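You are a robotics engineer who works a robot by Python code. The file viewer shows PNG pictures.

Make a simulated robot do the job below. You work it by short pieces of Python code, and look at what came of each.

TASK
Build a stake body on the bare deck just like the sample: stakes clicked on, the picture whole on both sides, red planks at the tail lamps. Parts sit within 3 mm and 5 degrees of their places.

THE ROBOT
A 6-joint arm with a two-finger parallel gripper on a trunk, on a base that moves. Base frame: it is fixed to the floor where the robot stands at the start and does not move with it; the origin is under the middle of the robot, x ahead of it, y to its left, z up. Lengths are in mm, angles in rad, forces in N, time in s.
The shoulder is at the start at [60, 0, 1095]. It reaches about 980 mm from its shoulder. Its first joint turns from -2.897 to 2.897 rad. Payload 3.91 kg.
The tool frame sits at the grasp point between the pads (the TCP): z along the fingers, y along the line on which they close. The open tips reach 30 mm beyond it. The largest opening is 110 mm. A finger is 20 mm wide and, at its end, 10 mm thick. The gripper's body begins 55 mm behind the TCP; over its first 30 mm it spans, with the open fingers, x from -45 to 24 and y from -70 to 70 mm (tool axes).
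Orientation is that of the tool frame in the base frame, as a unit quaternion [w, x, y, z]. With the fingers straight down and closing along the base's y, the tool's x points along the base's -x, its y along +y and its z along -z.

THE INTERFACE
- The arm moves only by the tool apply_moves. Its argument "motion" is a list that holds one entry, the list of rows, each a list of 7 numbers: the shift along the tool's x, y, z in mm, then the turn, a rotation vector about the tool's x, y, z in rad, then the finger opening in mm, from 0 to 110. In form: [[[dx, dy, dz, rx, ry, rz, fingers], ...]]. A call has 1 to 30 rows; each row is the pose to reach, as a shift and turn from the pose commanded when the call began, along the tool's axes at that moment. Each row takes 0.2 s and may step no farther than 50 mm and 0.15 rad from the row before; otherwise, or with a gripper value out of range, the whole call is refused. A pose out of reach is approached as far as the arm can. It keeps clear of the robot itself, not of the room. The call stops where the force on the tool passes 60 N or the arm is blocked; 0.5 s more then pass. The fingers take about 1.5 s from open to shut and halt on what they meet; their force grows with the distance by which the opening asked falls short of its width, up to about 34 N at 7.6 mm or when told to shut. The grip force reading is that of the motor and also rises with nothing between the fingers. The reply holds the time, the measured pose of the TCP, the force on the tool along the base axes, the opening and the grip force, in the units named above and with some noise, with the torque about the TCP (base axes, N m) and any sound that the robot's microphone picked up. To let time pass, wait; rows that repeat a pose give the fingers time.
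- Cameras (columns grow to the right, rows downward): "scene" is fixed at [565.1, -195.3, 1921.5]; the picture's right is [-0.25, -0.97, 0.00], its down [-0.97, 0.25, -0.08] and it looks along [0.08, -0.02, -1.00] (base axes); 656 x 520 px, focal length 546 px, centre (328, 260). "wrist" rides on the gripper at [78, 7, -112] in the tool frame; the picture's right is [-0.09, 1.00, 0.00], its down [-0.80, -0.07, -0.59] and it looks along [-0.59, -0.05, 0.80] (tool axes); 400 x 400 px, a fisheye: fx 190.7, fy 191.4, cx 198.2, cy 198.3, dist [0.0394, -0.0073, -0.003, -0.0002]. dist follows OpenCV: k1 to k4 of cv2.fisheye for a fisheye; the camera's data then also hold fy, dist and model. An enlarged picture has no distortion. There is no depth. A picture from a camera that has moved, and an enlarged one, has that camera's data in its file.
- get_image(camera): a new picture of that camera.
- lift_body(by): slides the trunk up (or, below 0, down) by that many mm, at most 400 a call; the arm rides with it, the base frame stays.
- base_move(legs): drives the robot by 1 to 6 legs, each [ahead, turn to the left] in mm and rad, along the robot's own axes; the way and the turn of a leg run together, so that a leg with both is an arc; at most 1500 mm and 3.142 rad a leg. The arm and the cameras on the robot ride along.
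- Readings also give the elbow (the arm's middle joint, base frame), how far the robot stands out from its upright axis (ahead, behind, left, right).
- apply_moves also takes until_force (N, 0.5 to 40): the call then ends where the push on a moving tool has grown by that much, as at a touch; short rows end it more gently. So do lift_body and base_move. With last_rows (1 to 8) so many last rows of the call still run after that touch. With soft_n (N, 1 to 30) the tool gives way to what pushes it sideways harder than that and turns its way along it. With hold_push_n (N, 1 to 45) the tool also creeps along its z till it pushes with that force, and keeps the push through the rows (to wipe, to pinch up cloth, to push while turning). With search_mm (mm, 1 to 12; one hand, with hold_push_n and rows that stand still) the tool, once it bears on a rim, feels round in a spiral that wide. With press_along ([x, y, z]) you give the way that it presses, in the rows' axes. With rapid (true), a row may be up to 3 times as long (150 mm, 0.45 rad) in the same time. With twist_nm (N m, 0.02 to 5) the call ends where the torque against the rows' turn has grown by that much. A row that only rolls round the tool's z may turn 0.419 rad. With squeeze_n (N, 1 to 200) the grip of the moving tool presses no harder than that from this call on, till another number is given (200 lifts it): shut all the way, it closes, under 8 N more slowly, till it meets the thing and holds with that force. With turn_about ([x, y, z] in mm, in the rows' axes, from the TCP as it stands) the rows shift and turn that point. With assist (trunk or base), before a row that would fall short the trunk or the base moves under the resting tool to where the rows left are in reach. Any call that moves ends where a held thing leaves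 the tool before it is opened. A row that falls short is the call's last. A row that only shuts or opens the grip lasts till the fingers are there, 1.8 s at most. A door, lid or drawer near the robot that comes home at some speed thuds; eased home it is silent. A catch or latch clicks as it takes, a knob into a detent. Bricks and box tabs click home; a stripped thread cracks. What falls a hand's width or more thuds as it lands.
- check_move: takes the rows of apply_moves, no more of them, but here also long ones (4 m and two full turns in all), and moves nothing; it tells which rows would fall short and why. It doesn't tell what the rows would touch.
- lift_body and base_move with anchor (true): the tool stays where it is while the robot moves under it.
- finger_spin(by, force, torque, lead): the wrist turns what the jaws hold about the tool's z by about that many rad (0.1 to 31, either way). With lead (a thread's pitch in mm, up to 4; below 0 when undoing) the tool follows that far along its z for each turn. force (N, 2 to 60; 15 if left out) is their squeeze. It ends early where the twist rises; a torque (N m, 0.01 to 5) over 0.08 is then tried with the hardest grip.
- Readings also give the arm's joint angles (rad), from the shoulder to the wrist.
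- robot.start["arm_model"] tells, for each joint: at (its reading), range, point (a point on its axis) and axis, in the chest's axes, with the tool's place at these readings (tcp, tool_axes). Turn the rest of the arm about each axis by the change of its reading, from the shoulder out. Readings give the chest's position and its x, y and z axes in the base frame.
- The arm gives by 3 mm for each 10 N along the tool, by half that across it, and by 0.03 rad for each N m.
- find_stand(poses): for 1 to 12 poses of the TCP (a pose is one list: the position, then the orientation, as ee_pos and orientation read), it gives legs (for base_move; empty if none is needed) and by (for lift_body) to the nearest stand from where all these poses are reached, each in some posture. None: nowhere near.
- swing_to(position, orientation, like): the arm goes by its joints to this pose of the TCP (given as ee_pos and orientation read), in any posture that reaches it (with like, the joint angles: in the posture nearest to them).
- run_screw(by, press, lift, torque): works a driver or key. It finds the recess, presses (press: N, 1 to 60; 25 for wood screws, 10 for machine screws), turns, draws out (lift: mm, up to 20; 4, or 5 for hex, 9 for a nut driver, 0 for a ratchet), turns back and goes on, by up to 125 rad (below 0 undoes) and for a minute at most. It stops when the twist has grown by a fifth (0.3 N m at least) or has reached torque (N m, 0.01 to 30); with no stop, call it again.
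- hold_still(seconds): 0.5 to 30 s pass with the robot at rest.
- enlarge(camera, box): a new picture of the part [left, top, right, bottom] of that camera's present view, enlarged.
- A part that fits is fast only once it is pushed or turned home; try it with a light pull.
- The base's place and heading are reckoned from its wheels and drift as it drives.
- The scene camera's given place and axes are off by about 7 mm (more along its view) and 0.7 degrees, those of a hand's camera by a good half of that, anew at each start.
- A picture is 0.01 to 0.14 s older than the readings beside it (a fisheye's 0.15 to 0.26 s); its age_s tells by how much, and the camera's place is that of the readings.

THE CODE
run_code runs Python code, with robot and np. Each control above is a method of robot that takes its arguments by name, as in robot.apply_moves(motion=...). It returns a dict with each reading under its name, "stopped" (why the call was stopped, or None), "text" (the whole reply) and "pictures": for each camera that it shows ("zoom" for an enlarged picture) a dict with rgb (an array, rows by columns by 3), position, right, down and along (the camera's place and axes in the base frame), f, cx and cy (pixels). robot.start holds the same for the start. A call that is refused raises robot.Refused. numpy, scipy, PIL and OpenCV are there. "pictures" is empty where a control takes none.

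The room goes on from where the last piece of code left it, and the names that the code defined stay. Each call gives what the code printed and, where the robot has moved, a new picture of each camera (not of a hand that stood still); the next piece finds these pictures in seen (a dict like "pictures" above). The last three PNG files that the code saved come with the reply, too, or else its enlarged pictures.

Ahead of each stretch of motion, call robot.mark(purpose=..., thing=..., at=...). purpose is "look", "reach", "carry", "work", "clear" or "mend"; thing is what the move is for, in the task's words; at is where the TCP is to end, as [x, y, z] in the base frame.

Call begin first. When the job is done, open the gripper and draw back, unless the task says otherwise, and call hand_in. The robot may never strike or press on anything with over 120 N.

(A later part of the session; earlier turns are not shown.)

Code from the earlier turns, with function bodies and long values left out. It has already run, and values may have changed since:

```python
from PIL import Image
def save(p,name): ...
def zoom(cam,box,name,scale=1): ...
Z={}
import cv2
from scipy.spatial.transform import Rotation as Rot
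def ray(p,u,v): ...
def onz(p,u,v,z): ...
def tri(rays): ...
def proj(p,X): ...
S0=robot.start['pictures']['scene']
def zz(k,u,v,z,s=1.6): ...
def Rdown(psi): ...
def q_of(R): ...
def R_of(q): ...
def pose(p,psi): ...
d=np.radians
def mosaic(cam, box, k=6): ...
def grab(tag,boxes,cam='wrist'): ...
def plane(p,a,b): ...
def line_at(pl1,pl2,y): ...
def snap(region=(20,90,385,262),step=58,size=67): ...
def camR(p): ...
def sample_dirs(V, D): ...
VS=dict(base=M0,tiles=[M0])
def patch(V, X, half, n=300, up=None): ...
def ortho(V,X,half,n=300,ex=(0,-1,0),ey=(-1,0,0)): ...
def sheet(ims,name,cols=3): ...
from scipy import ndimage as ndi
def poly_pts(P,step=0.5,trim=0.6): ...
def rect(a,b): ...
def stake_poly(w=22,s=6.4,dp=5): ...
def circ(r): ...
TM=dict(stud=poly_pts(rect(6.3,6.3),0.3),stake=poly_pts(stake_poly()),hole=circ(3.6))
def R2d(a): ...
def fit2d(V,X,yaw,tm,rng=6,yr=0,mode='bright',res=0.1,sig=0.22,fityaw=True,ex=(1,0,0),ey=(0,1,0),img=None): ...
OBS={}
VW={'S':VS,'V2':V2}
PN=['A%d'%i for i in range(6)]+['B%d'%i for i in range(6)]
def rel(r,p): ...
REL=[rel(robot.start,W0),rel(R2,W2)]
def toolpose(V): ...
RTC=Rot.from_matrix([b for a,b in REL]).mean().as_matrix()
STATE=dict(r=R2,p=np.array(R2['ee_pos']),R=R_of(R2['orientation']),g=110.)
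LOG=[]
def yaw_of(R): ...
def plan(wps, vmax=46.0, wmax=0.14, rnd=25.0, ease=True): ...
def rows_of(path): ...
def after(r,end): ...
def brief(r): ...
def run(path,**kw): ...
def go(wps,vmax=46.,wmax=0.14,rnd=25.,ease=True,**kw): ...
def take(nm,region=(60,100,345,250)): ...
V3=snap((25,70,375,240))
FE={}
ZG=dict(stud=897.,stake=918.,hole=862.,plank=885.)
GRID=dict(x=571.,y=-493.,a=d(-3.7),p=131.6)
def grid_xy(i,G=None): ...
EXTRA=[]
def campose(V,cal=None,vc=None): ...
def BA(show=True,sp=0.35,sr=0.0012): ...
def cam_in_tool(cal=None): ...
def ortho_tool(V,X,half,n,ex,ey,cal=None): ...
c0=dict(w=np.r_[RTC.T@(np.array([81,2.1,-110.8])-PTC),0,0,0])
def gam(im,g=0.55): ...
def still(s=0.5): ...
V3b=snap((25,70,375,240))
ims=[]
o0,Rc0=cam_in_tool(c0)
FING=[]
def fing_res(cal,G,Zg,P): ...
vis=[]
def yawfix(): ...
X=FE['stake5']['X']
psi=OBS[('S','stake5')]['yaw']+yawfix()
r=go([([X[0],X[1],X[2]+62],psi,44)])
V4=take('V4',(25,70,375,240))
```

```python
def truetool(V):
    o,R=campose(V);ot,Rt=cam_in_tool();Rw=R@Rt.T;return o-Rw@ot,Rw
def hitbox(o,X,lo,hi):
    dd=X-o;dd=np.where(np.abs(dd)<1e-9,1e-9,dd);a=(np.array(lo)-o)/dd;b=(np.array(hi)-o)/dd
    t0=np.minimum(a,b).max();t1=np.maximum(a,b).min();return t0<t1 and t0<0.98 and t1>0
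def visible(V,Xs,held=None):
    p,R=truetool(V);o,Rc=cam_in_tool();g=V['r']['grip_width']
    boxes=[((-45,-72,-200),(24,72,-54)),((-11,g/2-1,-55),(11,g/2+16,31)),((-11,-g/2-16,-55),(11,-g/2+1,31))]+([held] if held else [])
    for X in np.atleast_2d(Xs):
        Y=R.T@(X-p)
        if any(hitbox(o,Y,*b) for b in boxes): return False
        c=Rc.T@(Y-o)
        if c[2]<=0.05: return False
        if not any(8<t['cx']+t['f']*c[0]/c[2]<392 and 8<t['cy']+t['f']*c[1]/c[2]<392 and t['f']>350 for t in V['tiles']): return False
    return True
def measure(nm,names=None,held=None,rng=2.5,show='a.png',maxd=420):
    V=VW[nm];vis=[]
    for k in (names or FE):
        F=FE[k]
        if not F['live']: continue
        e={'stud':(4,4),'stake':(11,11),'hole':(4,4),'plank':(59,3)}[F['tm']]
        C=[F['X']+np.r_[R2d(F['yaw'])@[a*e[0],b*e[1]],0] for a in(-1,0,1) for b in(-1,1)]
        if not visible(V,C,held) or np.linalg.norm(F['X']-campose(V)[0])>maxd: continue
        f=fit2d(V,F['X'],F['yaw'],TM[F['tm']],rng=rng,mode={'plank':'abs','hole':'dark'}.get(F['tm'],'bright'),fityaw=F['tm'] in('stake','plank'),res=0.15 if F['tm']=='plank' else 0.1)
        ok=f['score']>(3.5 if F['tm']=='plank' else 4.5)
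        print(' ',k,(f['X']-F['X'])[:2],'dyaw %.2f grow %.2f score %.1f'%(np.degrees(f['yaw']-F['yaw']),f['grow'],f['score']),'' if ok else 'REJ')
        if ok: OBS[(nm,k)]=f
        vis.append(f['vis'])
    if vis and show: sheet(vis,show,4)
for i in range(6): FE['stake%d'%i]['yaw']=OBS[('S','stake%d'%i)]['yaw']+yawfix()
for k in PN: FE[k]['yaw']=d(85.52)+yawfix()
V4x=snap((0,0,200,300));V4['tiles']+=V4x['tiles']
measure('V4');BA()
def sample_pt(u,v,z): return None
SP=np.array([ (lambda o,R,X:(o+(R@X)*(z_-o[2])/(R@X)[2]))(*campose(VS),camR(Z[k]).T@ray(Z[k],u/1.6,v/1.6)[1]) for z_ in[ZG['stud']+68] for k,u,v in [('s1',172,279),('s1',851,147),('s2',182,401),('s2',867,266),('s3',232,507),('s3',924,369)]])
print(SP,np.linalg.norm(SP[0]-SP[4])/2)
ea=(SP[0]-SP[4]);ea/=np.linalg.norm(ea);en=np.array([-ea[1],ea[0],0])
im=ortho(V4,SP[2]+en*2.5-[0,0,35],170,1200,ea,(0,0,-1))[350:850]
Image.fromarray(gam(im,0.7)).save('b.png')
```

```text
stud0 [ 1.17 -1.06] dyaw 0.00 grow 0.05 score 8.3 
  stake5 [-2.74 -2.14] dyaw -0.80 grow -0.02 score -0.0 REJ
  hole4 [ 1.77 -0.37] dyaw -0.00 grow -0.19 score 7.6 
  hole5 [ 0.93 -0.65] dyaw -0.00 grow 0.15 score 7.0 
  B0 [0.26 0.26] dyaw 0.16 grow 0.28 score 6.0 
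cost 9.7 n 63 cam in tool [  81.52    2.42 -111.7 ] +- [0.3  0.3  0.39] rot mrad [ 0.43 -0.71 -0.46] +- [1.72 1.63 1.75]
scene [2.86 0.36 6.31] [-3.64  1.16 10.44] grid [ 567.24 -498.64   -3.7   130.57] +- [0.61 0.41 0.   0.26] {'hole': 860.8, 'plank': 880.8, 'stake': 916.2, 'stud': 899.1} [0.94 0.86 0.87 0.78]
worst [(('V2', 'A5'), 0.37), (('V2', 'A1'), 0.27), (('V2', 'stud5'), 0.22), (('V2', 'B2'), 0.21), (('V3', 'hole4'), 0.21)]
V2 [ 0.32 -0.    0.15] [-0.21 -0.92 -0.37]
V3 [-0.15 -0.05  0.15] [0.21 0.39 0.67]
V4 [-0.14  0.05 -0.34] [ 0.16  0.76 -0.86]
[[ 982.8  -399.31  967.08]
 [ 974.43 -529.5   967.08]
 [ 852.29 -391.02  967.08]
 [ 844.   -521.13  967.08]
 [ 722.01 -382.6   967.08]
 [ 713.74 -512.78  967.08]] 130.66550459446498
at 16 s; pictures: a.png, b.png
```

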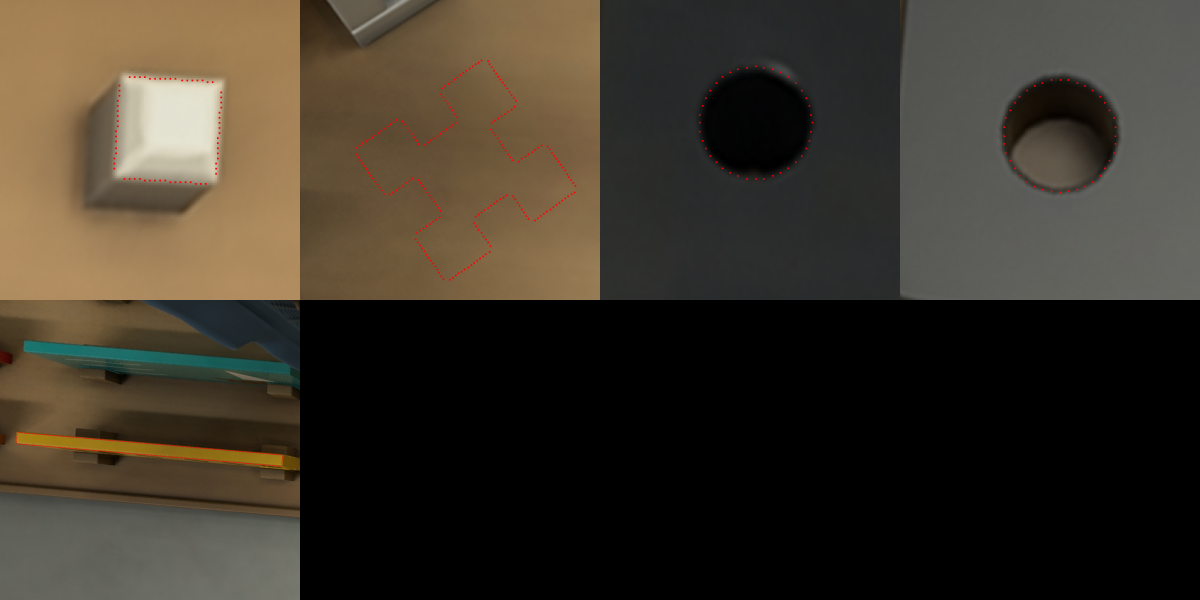

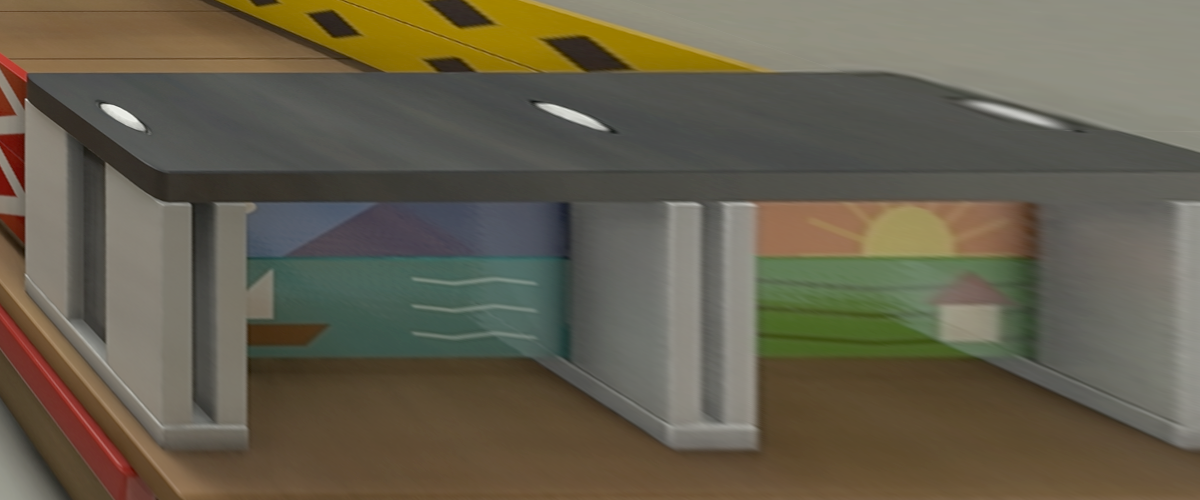

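```python
zoom('scene',[270,190,410,320],'a.png',1.6)
p=patch(V4,[650,-210,890],90,900);Image.fromarray(gam(p['rgb'],0.8)).save('b.png')
print(proj(p,FE['stake5']['X']),truetool(V4)[0],campose(V4)[0])
for r in LOG: print(r['text'].split('\n')[-3:])
```

```text
[[441.83 323.11]] [ 618.09 -232.18  976.59] [ 550.31 -278.66 1087.82]
['chest position: [135.3, -102.8, 1094.8]', 'chest axes: [[0.9981, -0.0624, -0.0001], [0.0624, 0.9981, -0.0001], [0.0001, 0.0001, 1.0]]', 'stops so far: 1']
['chest position: [135.4, -103.0, 1094.8]', 'chest axes: [[0.9981, -0.0624, -0.0001], [0.0624, 0.9981, 0.0], [0.0001, 0.0, 1.0]]', 'stops so far: 1']
['chest position: [135.5, -102.9, 1094.7]', 'chest axes: [[0.9981, -0.0624, -0.0002], [0.0624, 0.9981, -0.0001], [0.0002, 0.0001, 1.0]]', 'stops so far: 1']
['chest position: [135.4, -103.0, 1094.8]', 'chest axes: [[0.9981, -0.0624, -0.0001], [0.0624, 0.9981, 0.0], [0.0001, 0.0, 1.0]]', 'stops so far: 1']
at 16 s; pictures: a.png, b.png
```

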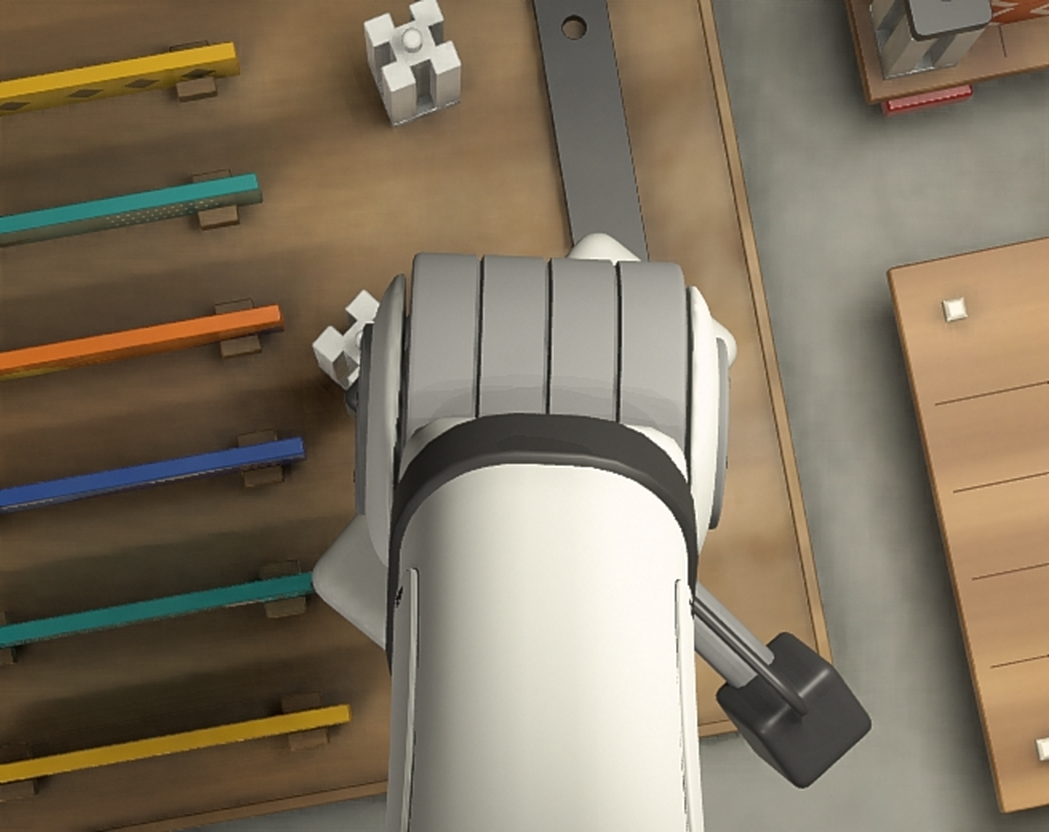

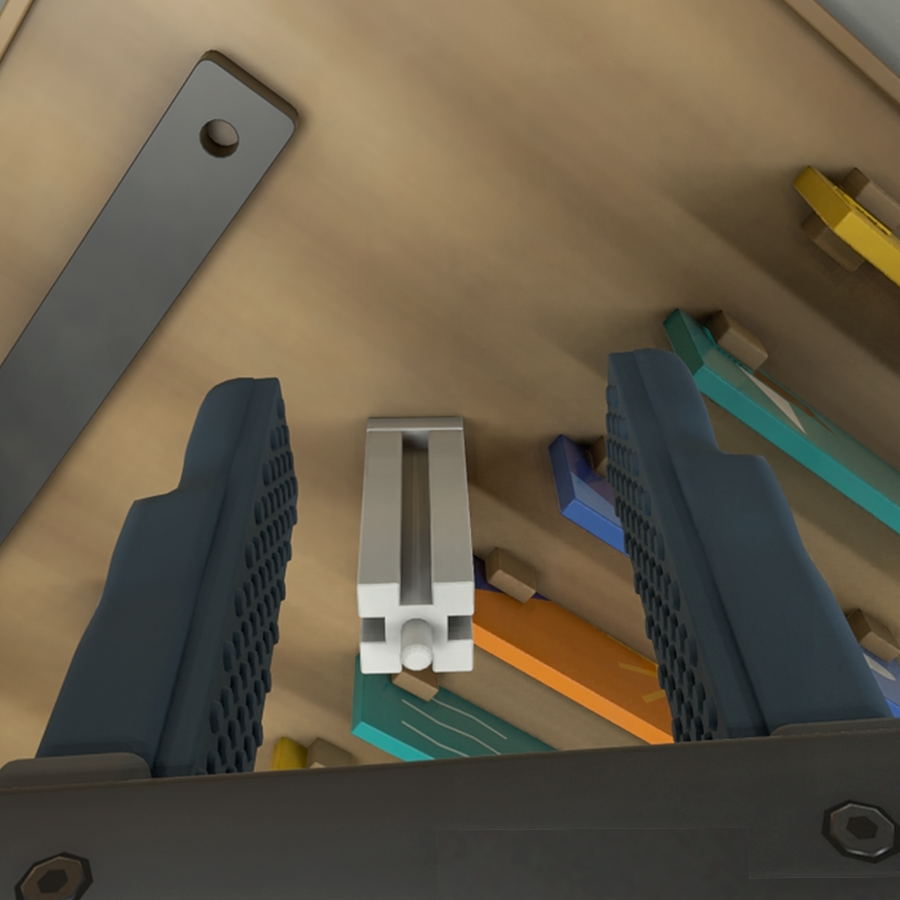

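```python
g=onz(p,417,628,ZG['stake']);print(g)
f=fit2d(V4,g,FE['stake5']['yaw'],TM['stake'],rng=4,yr=d(6));print(f['X'],np.degrees(f['yaw']),f['grow'],f['score'])
FE['stake5']['live']=False
FE['stake5b']=dict(X=f['X'].copy(),yaw=f['yaw'],tm='stake',zg='stake',live=True);OBS[('V4','stake5b')]=f
# side face for the heights
e1=np.r_[R2d(f['yaw'])@[1,0],0];e2=np.r_[R2d(f['yaw'])@[0,1],0]
im=gam(ortho(V4,f['X']-11*e1-[0,0,30],45,900,e2,(0,0,-1)),0.8).copy()
for k in range(-4,5): cv2.line(im,(300,450+k*100),(330,450+k*100),(255,255,0),1)
S1=robot.get_image(camera='scene')['pictures']['scene']
df=np.abs(S1['rgb'].astype(int)-S0['rgb'].astype(int)).sum(2).clip(0,255).astype(np.uint8)
Image.fromarray(im[:,250:650]).save('a.png');Image.fromarray(df).resize((984,780)).save('b.png');Image.fromarray(f['vis']).save('c.png')
```

```text
[ 673.95 -203.19  916.19]
[ 674.14 -203.29  916.19] 32.09256430559273 0.04639165775048704 8.760347037594373
at 16 s; pictures: a.png, b.png, c.png
```

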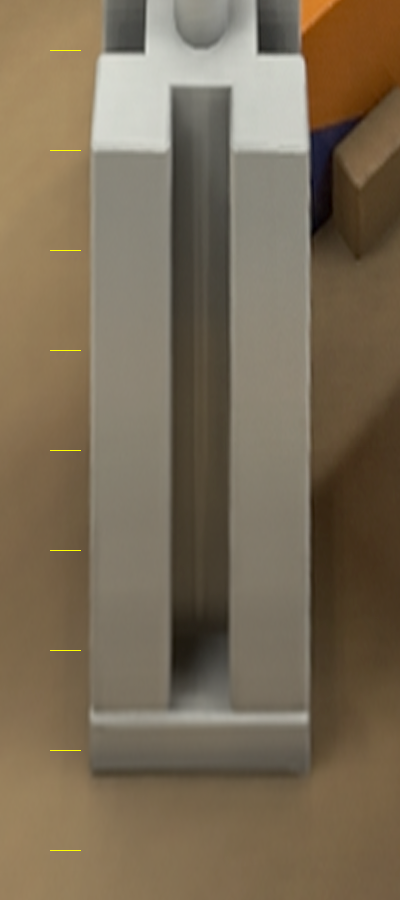

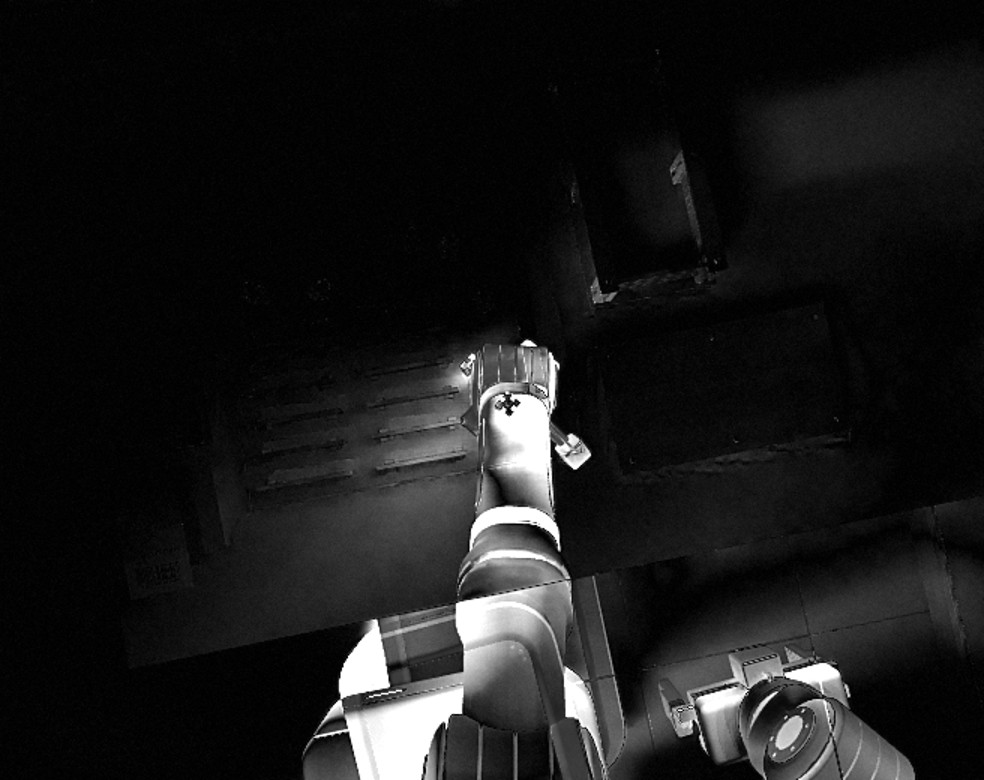

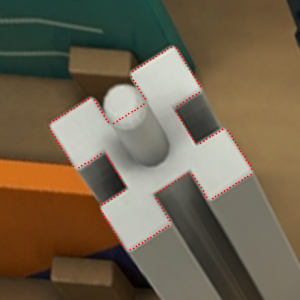

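```python
for a,b in REL: print(a,Rot.from_matrix(b@RTC.T).as_rotvec()*1000)
def offs(V):
    p,R=truetool(V);r=V['r'];return p-np.array(r['ee_pos']),(Rot.from_matrix(R)*R_of(r['orientation']).inv()).as_rotvec()
OFF,OFFR=offs(V4);print(OFF,OFFR*1000)
X=FE['stake5b']['X'];psi=FE['stake5b']['yaw']
robot.mark(purpose='reach',thing='stake',at=[float(X[0]),float(X[1]),915])
r=go([(X+[0,0,50]-OFF,psi,40),(X+[0,0,-1]-OFF,psi,40)],vmax=35,rnd=15);still()
V5=take('V5',(25,70,375,240))
measure('V5',show=None)
p=patch(V5,X-[0,0,15],45,700);Image.fromarray(gam(p['rgb'],0.8)).save('a.png')
print(offs(V5),truetool(V5)[0])
```

```text
[  78.7     7.28 -112.31] [ 0.34 -0.17 -0.1 ]
[  78.78    8.41 -111.92] [-0.34  0.17  0.1 ]
[  78.71    8.23 -112.8 ] [ 3.44 -2.19  2.42]
[  76.88    7.65 -111.05] [ 4.47 -2.48 -1.54]
[ 1.89  0.82 -1.21] [-2.   -3.89  0.64]
t 17.8 ee [673.3, -204.2, 917.2] yaw 32.27 err [ 1.05 -0.09  0.8 ] [3.8 1.1 3.1] F [-0.3, -0.4, 0.8] M [0.01, -0.01, 0.01] grip 39.9 0.1 joints allow a turn about the tool's z of: [3.665, -2.269]
t 18.3 ee [673.1, -204.2, 917.4] yaw 32.27 err [ 0.85 -0.09  1.  ] [3.8 1.1 3.1] F [-0.4, 0.2, 0.1] M [0.0, 0.03, 0.0] grip 39.9 0.0 mean force: [-0.17, -0.19, 0.07]
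  stud0 [-1.4  -1.31] dyaw 0.00 grow 0.08 score 8.1 
  hole4 [-0.84 -0.66] dyaw 0.00 grow -0.15 score 7.7 
  hole5 [-1.36 -0.62] dyaw 0.00 grow 0.15 score 7.7 
  A1 [-1.25  0.82] dyaw -0.08 grow 0.23 score 5.9 
  B0 [-1.44  0.15] dyaw 0.00 grow -0.14 score 6.6 
  B1 [-1.39  0.18] dyaw -0.07 grow 0.13 score 7.0 
  stake5b [-1.21 -0.34] dyaw -0.27 grow 0.07 score 4.9 
(array([-0.4 ,  0.92, -0.17]), array([-0., -0., -0.])) [ 672.7  -203.28  917.23]
at 18 s; pictures: scene, wrist, a.png
```

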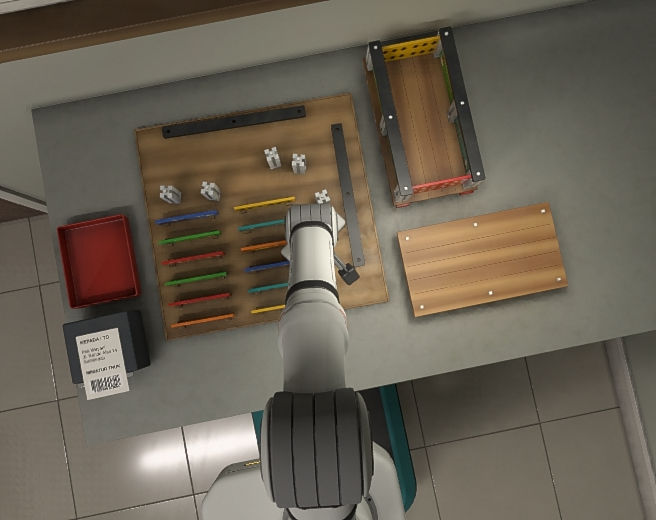

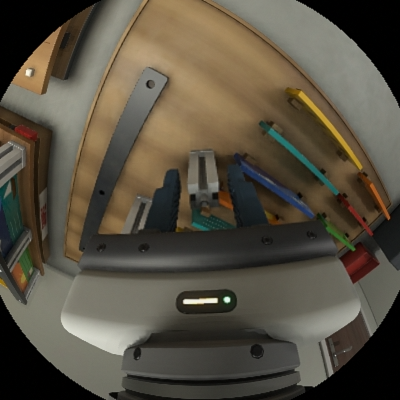

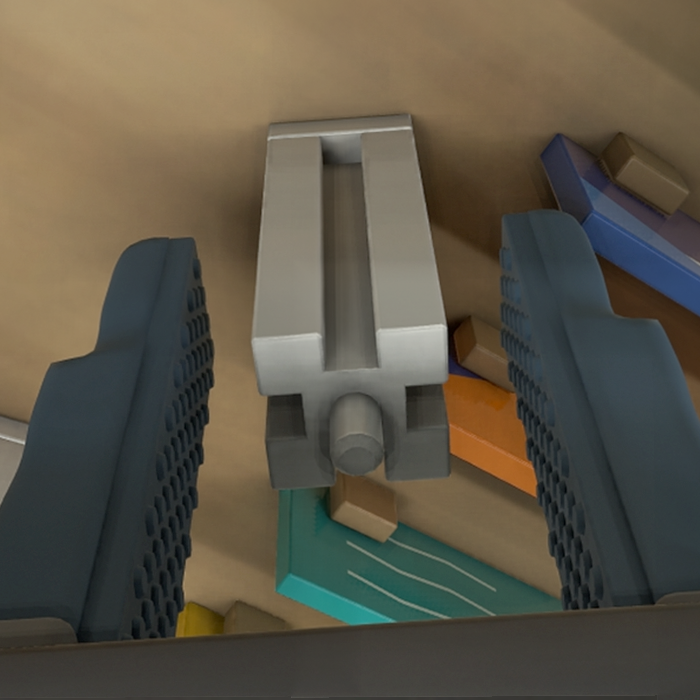

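```python
BA(sp=0.9,sr=0.003)
def report(views):
    for v in views:
        V=VW[v];a,b=offs(V);print(v,'true-ee',a,b*1000,' true-cam',V['vc'][:3],V['vc'][3:]*1000)
report(['V2','V3','V4','V5'])
def in_tool(V,X):
    p,R=truetool(V);return R.T@(np.array(X)-p)
print(in_tool(V5,FE['stake5b']['X']))
print(LOG[-1]['text'])
```

```text
cost 7.9 n 71 cam in tool [  81.37    2.22 -111.82] +- [0.4  0.37 0.39] rot mrad [ 1.59  0.49 -2.22] +- [2.15 2.24 1.97]
scene [3.44 0.72 8.12] [-4.24  1.15  8.47] grid [ 566.84 -498.32   -3.58  130.22] +- [0.83 0.74 0.   0.39] {'hole': 861.6, 'plank': 881.7, 'stake': 916.9, 'stud': 900.0} [1.13 1.05 1.03 0.99]
worst [(('V2', 'A5'), 0.3), (('V2', 'A1'), 0.24), (('V3', 'hole4'), 0.22), (('V2', 'B2'), 0.22), (('V2', 'stud0'), 0.18)]
V2 [0.74 0.   0.18] [-0.28 -1.01 -0.54]
V3 [-0.36 -0.25  0.31] [0.64 0.52 0.6 ]
V4 [-0.83  0.04 -0.12] [ 0.09  1.45 -1.59]
V5 [ 0.43  0.23 -0.32] [0.8  0.23 0.32]
V2 true-ee [0.82 0.53 0.05] [ 0.08 -0.86 -0.65]  true-cam [0.74 0.   0.18] [-0.28 -1.01 -0.54]
V3 true-ee [-0.12 -0.26  1.16] [-2.12 -2.65 -1.95]  true-cam [-0.36 -0.25  0.31] [0.64 0.52 0.6 ]
V4 true-ee [ 1.16  0.75 -1.04] [-2.07 -3.2  -0.08]  true-cam [-0.83  0.04 -0.12] [ 0.09  1.45 -1.59]
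V5 true-ee [ 0.    1.26 -0.48] [-0.14 -4.28 -1.28]  true-cam [ 0.43  0.23 -0.32] [0.8  0.23 0.32]
[ 0.67 -0.42 -0.03]
time_s: 18.3
ee_pos: [673.1, -204.2, 917.4]
orientation: [0.0, -0.278, 0.961, 0.002]
force: [-0.4, 0.2, 0.1]
mean force: [-0.17, -0.19, 0.07]
moment: [0.0, 0.03, 0.0]
grip_width: 39.9
grasp_force: 0.0
joint angles: [0.141, 0.579, 0.0, 1.972, 0.007, 0.59, -0.771]
elbow: [440.2, -155.8, 1408.8]
trunk travel left (down, up): [-520.0, 90.0]
robot x, y, heading: [136.9, -97.5, -0.063]
stands out: [595.0, 260.0, 263.0, 263.0]
chest position: [135.5, -102.9, 1094.8]
chest axes: [[0.9981, -0.0624, -0.0002], [0.0624, 0.9981, 0.0], [0.0002, 0.0, 1.0]]
stops so far: 1
at 18 s; pictures: none, as the robot has not moved
```

```python
def BAq(**k): BA(sp=0.7,sr=0.002,**k)
def grip(g,**kw): return run([(STATE['p'],STATE['R'],float(g))],**kw)
def take(nm,region=(15,0,385,250)):
    V=snap(region);V['r']=STATE['r'];VW[nm]=V;V['vc']=np.zeros(6);V['cmd']=(STATE['p'].copy(),STATE['R'])
    for k in list(VW)[1:-4]:
        if k not in('V2','V4'): VW[k]['tiles']=[]
    return V
def stud(i,z=None): return np.r_[grid_xy(i),ZG['stud'] if z is None else z]
r=grip(0)
FE['stake5b']['live']=False
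T=stud(2,ZG['stud']+9+62)
robot.mark(purpose='carry',thing='stake',at=[float(T[0]),float(T[1]),958])
p0=STATE['p'].copy()
r=go([(p0+[0,0,60],None,0),([635,-300,995],d(15),0),([T[0],T[1]+25,T[2]+20],GRID['a'],0),(T,GRID['a'],0)],rnd=25);still()
V=take('V6')
HS=((-12,-12,-10),(12,12,63))
measure('V6',held=HS)
p=patch(V,truetool(V)[0]-[0,0,35],60,700);Image.fromarray(gam(p['rgb'],0.8)).save('b.png')
```

```text
t 19.1 ee [673.3, -204.2, 917.2] yaw 32.27 err [ 1.05 -0.09  0.8 ] [3.8 1.1 3.1] F [-0.1, -0.5, 0.8] M [0.02, 0.01, 0.01] grip 21.6 34.3 mean force: [0.18, 0.15, 0.2] joints allow a turn about the tool's z of: [3.665, -2.269]
t 22.0 ee [623.3, -631.7, 971.5] yaw -3.44 err [-0.38  0.66  0.54] [2.1 3.9 2.6] F [0.7, -0.4, -0.6] M [0.02, -0.04, 0.01] grip 21.4 33.5 joints allow a turn about the tool's z of: [3.84, -2.094]
t 22.5 ee [623.5, -631.3, 971.4] yaw -3.44 err [-0.18  1.06  0.44] [2.1 3.9 2.6] F [-0.6, -0.1, -1.0] M [-0.02, 0.01, 0.03] grip 21.4 34.1 mean force: [-0.16, 0.0, -0.45]
  stud0 [-1.06 -0.35] dyaw -0.00 grow 0.03 score 7.7 
  stud1 [-1.16 -0.28] dyaw -0.00 grow -0.05 score 8.4 
  stud5 [-0.7   0.35] dyaw 0.00 grow -0.04 score 8.6
at 22 s; pictures: scene, wrist, a.png, b.png
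```

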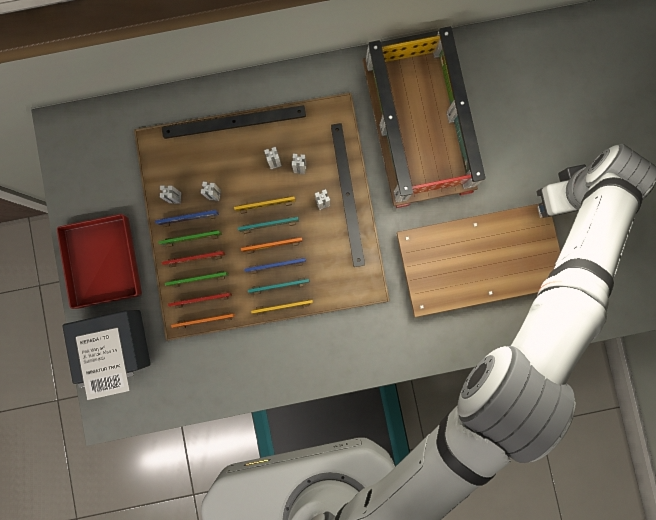

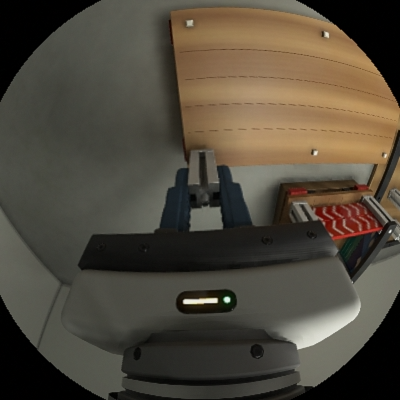

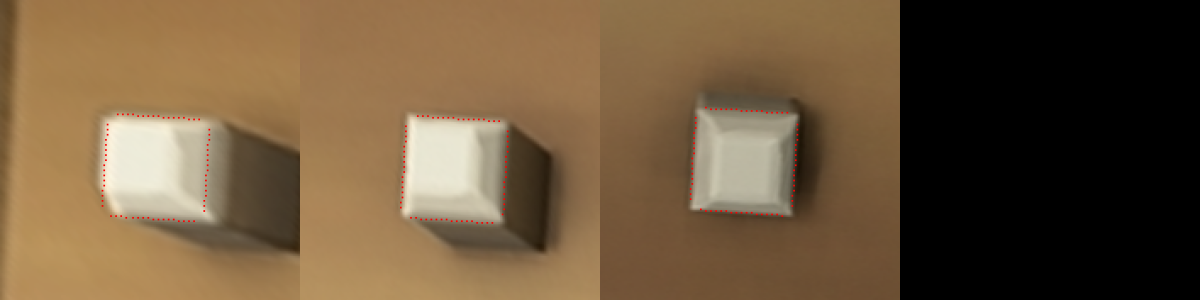

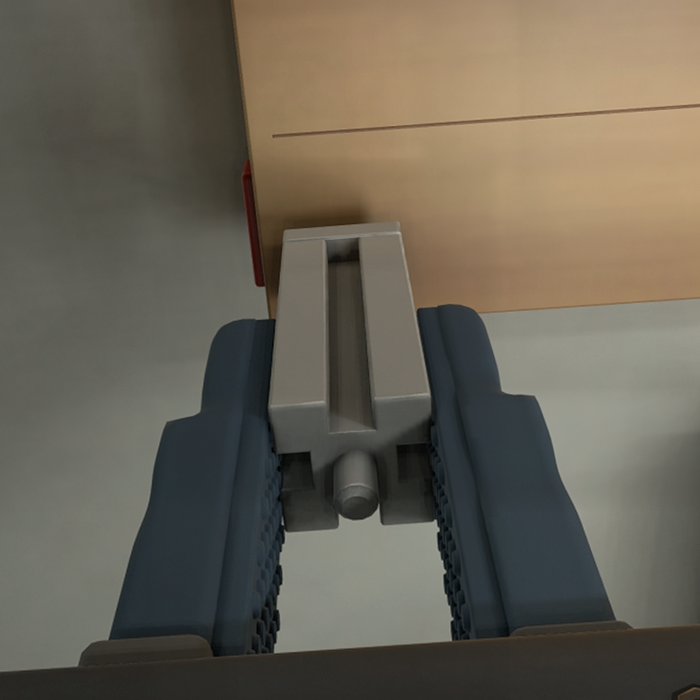

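```python
def edge(V,A,B,N,rng=1.5,tool=False,sig=0.15,prof=False):
    # offset along N of the strongest image edge parallel to segment A-B (3D points; world or tool frame)
    o,R=cam_in_tool() if tool else campose(V)
    A,B,N=[np.array(x,float) for x in(A,B,N)]
    off=np.arange(-rng-0.6,rng+0.601,0.04);t=np.linspace(0,1,40)
    P=A+t[:,None,None]*(B-A)+off[None,:,None]*N
    im=np.sqrt(sample_dirs(V,(P-o)@R).astype(float)+5)*16
    g=np.sqrt((ndi.gaussian_filter1d(im.mean(0),sig/0.04,axis=0,order=1)**2).mean(1))/0.04
    k=np.abs(off)<=rng;j=np.where(k)[0][g[k].argmax()]
    return (off[j],g[j]) if not prof else (off,g)
def held_stake(V,zb,x0):
    xf=x0+11
    ex=edge(V,[xf,-8,zb],[xf,8,zb],[1,0,0],2.5,True)
    xf+=ex[0]
    l=edge(V,[xf,-11,zb-5],[xf,-11,zb-1],[0,1,0],1.5,True);r_=edge(V,[xf,11,zb-5],[xf,11,zb-1],[0,1,0],1.5,True)
    im=gam(ortho_tool(V,[xf,0,zb],16,320,(0,1,0),(-1,0,0)),0.7).copy()
    for y in(-11+l[0],11+r_[0]): cv2.circle(im,(int(159.5+y*10),160),2,(255,0,0),-1)
    print('foot in tool x %.2f y %.2f width %.2f'%(xf-11,(l[0]+r_[0])/2,22+r_[0]-l[0]),'strength',np.round([ex[1],l[1],r_[1]]))
    return np.array([xf-11,(l[0]+r_[0])/2,zb]),im
V=VW['V6'];V['tiles']+=snap((290,0,357,67))['tiles']
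OBS.pop(('V6','stud0'))
measure('V6',['stud4'],held=HS)
BAq()
foot,im=held_stake(V,62.0,0.67);Image.fromarray(im).save('b.png')
pt,Rt=truetool(V);Fw=pt+Rt@foot;print('foot',Fw,'stud',stud(2),'yaw',np.degrees(yaw_of(Rt)),np.degrees(GRID['a']),'tilt',Rt[:2,2]*1000)
```

```text
cost 9.6 n 73 cam in tool [  81.4     2.23 -111.79] +- [0.3  0.31 0.39] rot mrad [ 1.41  0.35 -1.18] +- [1.77 1.66 1.59]
scene [3.86 0.82 8.56] [-4.21  0.83  9.52] grid [ 566.5  -498.18   -3.65  130.14] +- [0.54 0.44 0.   0.25] {'hole': 861.6, 'plank': 881.7, 'stake': 917.0, 'stud': 899.9} [0.85 0.79 0.82 0.72]
worst [(('V2', 'A5'), 0.31), (('V3', 'hole4'), 0.22), (('V2', 'A1'), 0.21), (('V2', 'B2'), 0.2), (('V2', 'stud0'), 0.19)]
V2 [ 0.63  0.16 -0.02] [-0.36 -0.6  -0.59]
V3 [-0.45 -0.14  0.18] [0.36 0.66 0.48]
V4 [-0.92 -0.03 -0.2 ] [ 0.07  1.24 -1.5 ]
V5 [ 0.35  0.19 -0.35] [0.49 0.08 0.18]
V6 [ 0.24 -0.17  0.42] [ 0.14 -0.64  0.29]
foot in tool x 1.01 y -0.06 width 21.92 strength [125. 115.  44.]
foot [ 622.51 -631.    908.43] stud [ 623.16 -632.2   899.9 ] yaw -3.456217731560466 -3.6468994700875874 tilt [-2.52 -0.9 ]
at 22 s; pictures: b.png
```

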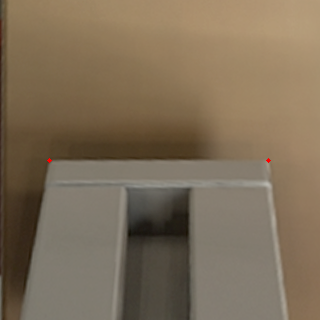

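```python
EXTRA[:]=[fing_res,lambda cal,G,Zg,P: np.array([(G['p']-130)/0.1])]
def line(dxy,dyaw,dzs,g=None,tilt=None):
    # rows: sideways correction in the first row, then down by the listed depths
    R_=Rot.from_euler('z',dyaw)*STATE['R']
    if tilt is not None: R_=Rot.from_rotvec(tilt)*R_
    return [(STATE['p']+np.r_[dxy,-z],R_,STATE['g'] if g is None else g) for z in dzs]
robot.mark(purpose='work',thing='stake',at=[623,-632,958])
dxy=(stud(2)-Fw)[:2]
z0=STATE['r']['ee_pos'][2]
r=run(line(dxy,GRID['a']-yaw_of(Rt),[2,4.5,6.5,8,9.5,11,12.5,14,15.5,17]),until_force=5)
print('foot z',Fw[2]+r['ee_pos'][2]-z0)
```

```text
t 24.7 ee [623.9, -633.4, 958.7] yaw -3.90 err [0. 0. 0.] [0. 0. 0.] F [-1.4, 0.1, 0.3] M [0.02, -0.06, 0.0] grip 21.4 34.1 joints allow a turn about the tool's z of: [3.84, -2.094] heard: snap stopped in row 9: the force on the tool changed by as much as was asked; the commanded pose now lies on the row's line, as far along as the tool got
foot z 895.7263630541635
at 25 s; pictures: scene, wrist
```

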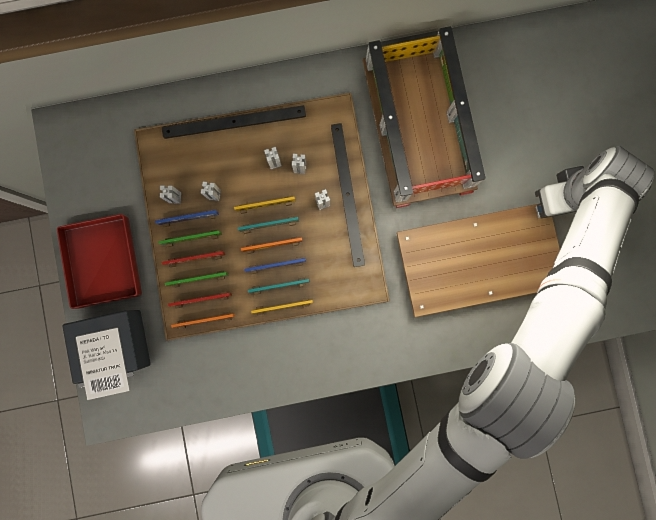

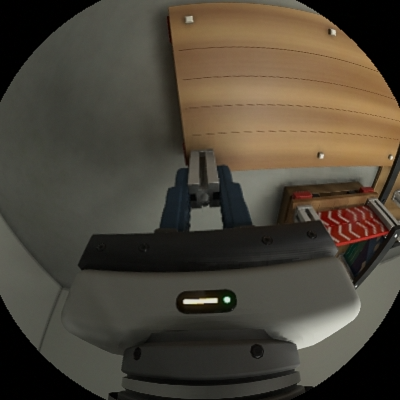

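```python
def run(path,**kw):
    while path:
        part,path=path[:30],path[30:]
        p0=STATE['p'].copy();e0=np.array(STATE['r']['ee_pos'])-p0
        r=robot.apply_moves(motion=[rows_of(part)],**kw)
        if r['stopped'] and "row's line" in r['text']:
            m=np.array(r['ee_pos'])-e0;pts=[p0]+[q[0] for q in part];best=None
            for i in range(len(part)):
                a,b=pts[i],pts[i+1];t=np.clip((m-a)@(b-a)/max((b-a)@(b-a),1e-9),0,1);c=a+t*(b-a)
                if best is None or np.linalg.norm(c-m)<best[0]: best=(np.linalg.norm(c-m),c,i)
            STATE.update(r=r,p=best[1],R=part[best[2]][1],g=part[best[2]][2]);LOG.append(r)
        else: after(r,part[-1])
        brief(r)
        if r['stopped']: break
    return r
def brief(r):
    e=np.array(r['ee_pos'])-STATE['p'];er=(R_of(r['orientation'])*STATE['R'].inv()).as_rotvec()
    known=('time_s','ee_pos','orientation','force:','moment','grip_width','grasp_force','joint angles','elbow','trunk travel','robot x','stands out','chest','stops so far','joints allow')
    ex=[l[:150] for l in r['text'].split('\n') if not l.startswith(known)]
    print('t',r['time_s'],'ee',r['ee_pos'],'yaw %.2f'%np.degrees(yaw_of(R_of(r['orientation']))),'err',e,np.round(er*1000,1),'F',r['force'],'M',r['moment'],'grip',r['grip_width'],r['grasp_force'],*ex)
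# commanded pose after the stop: on the row's line
cp,cR=V['cmd'];STATE['p']=np.r_[cp[:2]+dxy,958.7-0.44];STATE['R']=Rot.from_euler('z',GRID['a']-yaw_of(Rt))*cR
r=run(line([0,0],0,[1.5,3,3.5,3.5,3.5]))
r=run(line([0,0],0,[-2,-3.5,-4.2,-4.7,-4.7,-4.7]))
```

```text
t 25.8 ee [623.9, -633.4, 958.7] yaw -3.90 err [-0.43  0.15  3.94] [ 2.1  1.9 -2.1] F [-1.0, 1.1, 6.2] M [0.1, 0.0, -0.02] grip 21.4 34.4 mean force: [-1.36, 0.71, 5.56]
t 27.1 ee [623.9, -633.5, 958.7] yaw -3.90 err [-0.43  0.05 -0.76] [ 2.1  3.9 -2.1] F [-6.3, 3.0, -1.4] M [-0.05, -0.26, -0.03] grip 21.4 34.6 mean force: [-3.94, 1.81, -3.68]
at 27 s; pictures: scene, wrist
```

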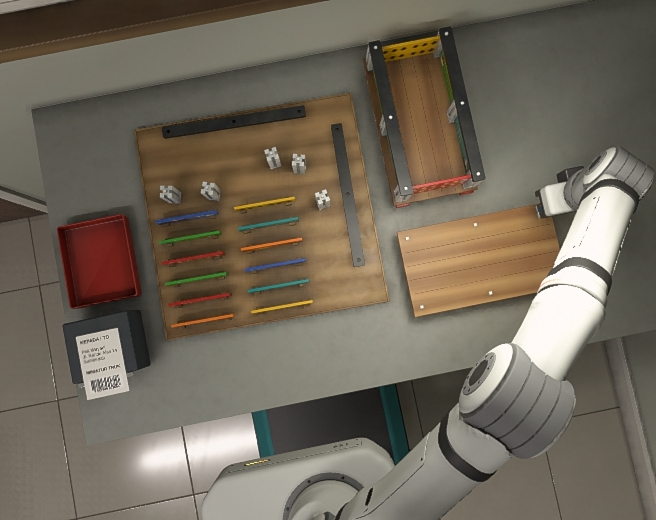

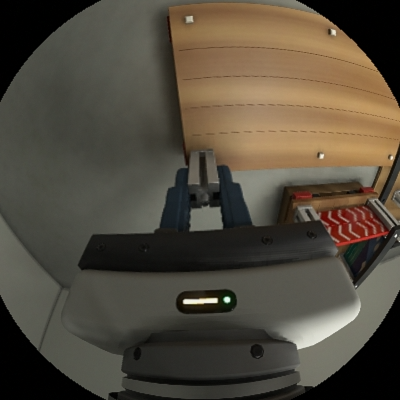

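```python
V=take('V7');measure('V7',['stud1','stud4','stud5'],held=HS,show=None);BAq(show=False)
foot,im=held_stake(V,62.0,0.67)
pt,Rt=truetool(V);print('foot',pt+Rt@foot,'stud',stud(2),'yaw',np.degrees(yaw_of(Rt)),np.degrees(GRID['a']),'tilt',Rt[:2,2]*1000)
Image.fromarray(gam(patch(V,pt-[0,0,50],30,600)['rgb'],0.8)).save('b.png')
FE['stud2']['live']=False
ZDECK=float((pt+Rt@foot)[2])
def release_and_hover(k,psi=None,via=(),gopen=40,up=48):
    X=FE[k]['X'];psi=FE[k]['yaw'] if psi is None else psi
    p0=STATE['p'].copy()
    robot.mark(purpose='clear',thing='stake',at=[float(p0[0]),float(p0[1]),float(p0[2]+up)])
    grip(gopen)
    robot.mark(purpose='reach',thing='stake',at=[float(x) for x in X])
    r=go([(p0+[0,0,up+12],None,gopen)]+list(via)+[(X+[0,0,85],psi,gopen),(X+[0,0,48],psi,gopen)],rnd=22);still()
release_and_hover('stake4',via=[([660,-340,1025],d(2),40)])
V=take('V8');measure('V8')
```

```text
stud1 [ 0.04 -0.85] dyaw 0.00 grow -0.01 score 8.4 
  stud5 [-0.34 -1.26] dyaw 0.00 grow -0.02 score 8.6 
foot in tool x -1.83 y -0.12 width 22.68 strength [ 48. 169.  74.]
foot [ 625.46 -632.66  896.9 ] stud [ 622.96 -632.23  900.23] yaw -3.9311546993286606 -3.661800080610609 tilt [-1.42  1.71]
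t 28.6 ee [624.1, -633.5, 958.5] yaw -3.90 err [-0.23  0.05 -0.96] [ 2.1  3.9 -2.1] F [-0.3, -0.6, 0.4] M [-0.01, 0.03, 0.02] grip 40.6 0.1 mean force: [-0.12, 0.11, 0.61]
t 31.6 ee [751.4, -238.4, 967.4] yaw 5.84 err [-1.59  1.01  2.19] [-0.2  4.  -5.3] F [-1.1, 0.1, 0.0] M [-0.01, -0.01, 0.01] grip 40.6 0.0
t 32.1 ee [751.8, -238.5, 967.4] yaw 5.84 err [-1.19  0.91  2.19] [-0.1  2.  -5.3] F [0.4, 0.7, 0.2] M [0.0, -0.04, 0.02] grip 40.6 0.1 mean force: [0.2, -0.63, 0.24]
  stud0 [ 0.34 -0.42] dyaw 0.00 grow 0.02 score 8.2 
  stake0 [-0.14  0.35] dyaw 0.20 grow 0.10 score 5.6 
  stake4 [ 0.16 -0.06] dyaw -0.05 grow -0.00 score 7.3 
  hole4 [ 0.22 -0.05] dyaw -0.00 grow 0.10 score 5.3 
  hole5 [ 0.16 -0.38] dyaw -0.00 grow 0.11 score 7.2 
  A4 [-0.05  0.29] dyaw 0.09 grow -0.06 score 5.4 
  A5 [-0.08  0.34] dyaw 0.02 grow 0.10 score 4.5 
  B2 [0.02 0.07] dyaw 0.09 grow -0.19 score 6.0 
  B3 [ 0.04 -0.13] dyaw 0.16 grow -0.12 score 6.2 
  B4 [0.16 0.18] dyaw 0.04 grow -0.08 score 5.9
at 32 s; pictures: scene, wrist, b.png, a.png
```

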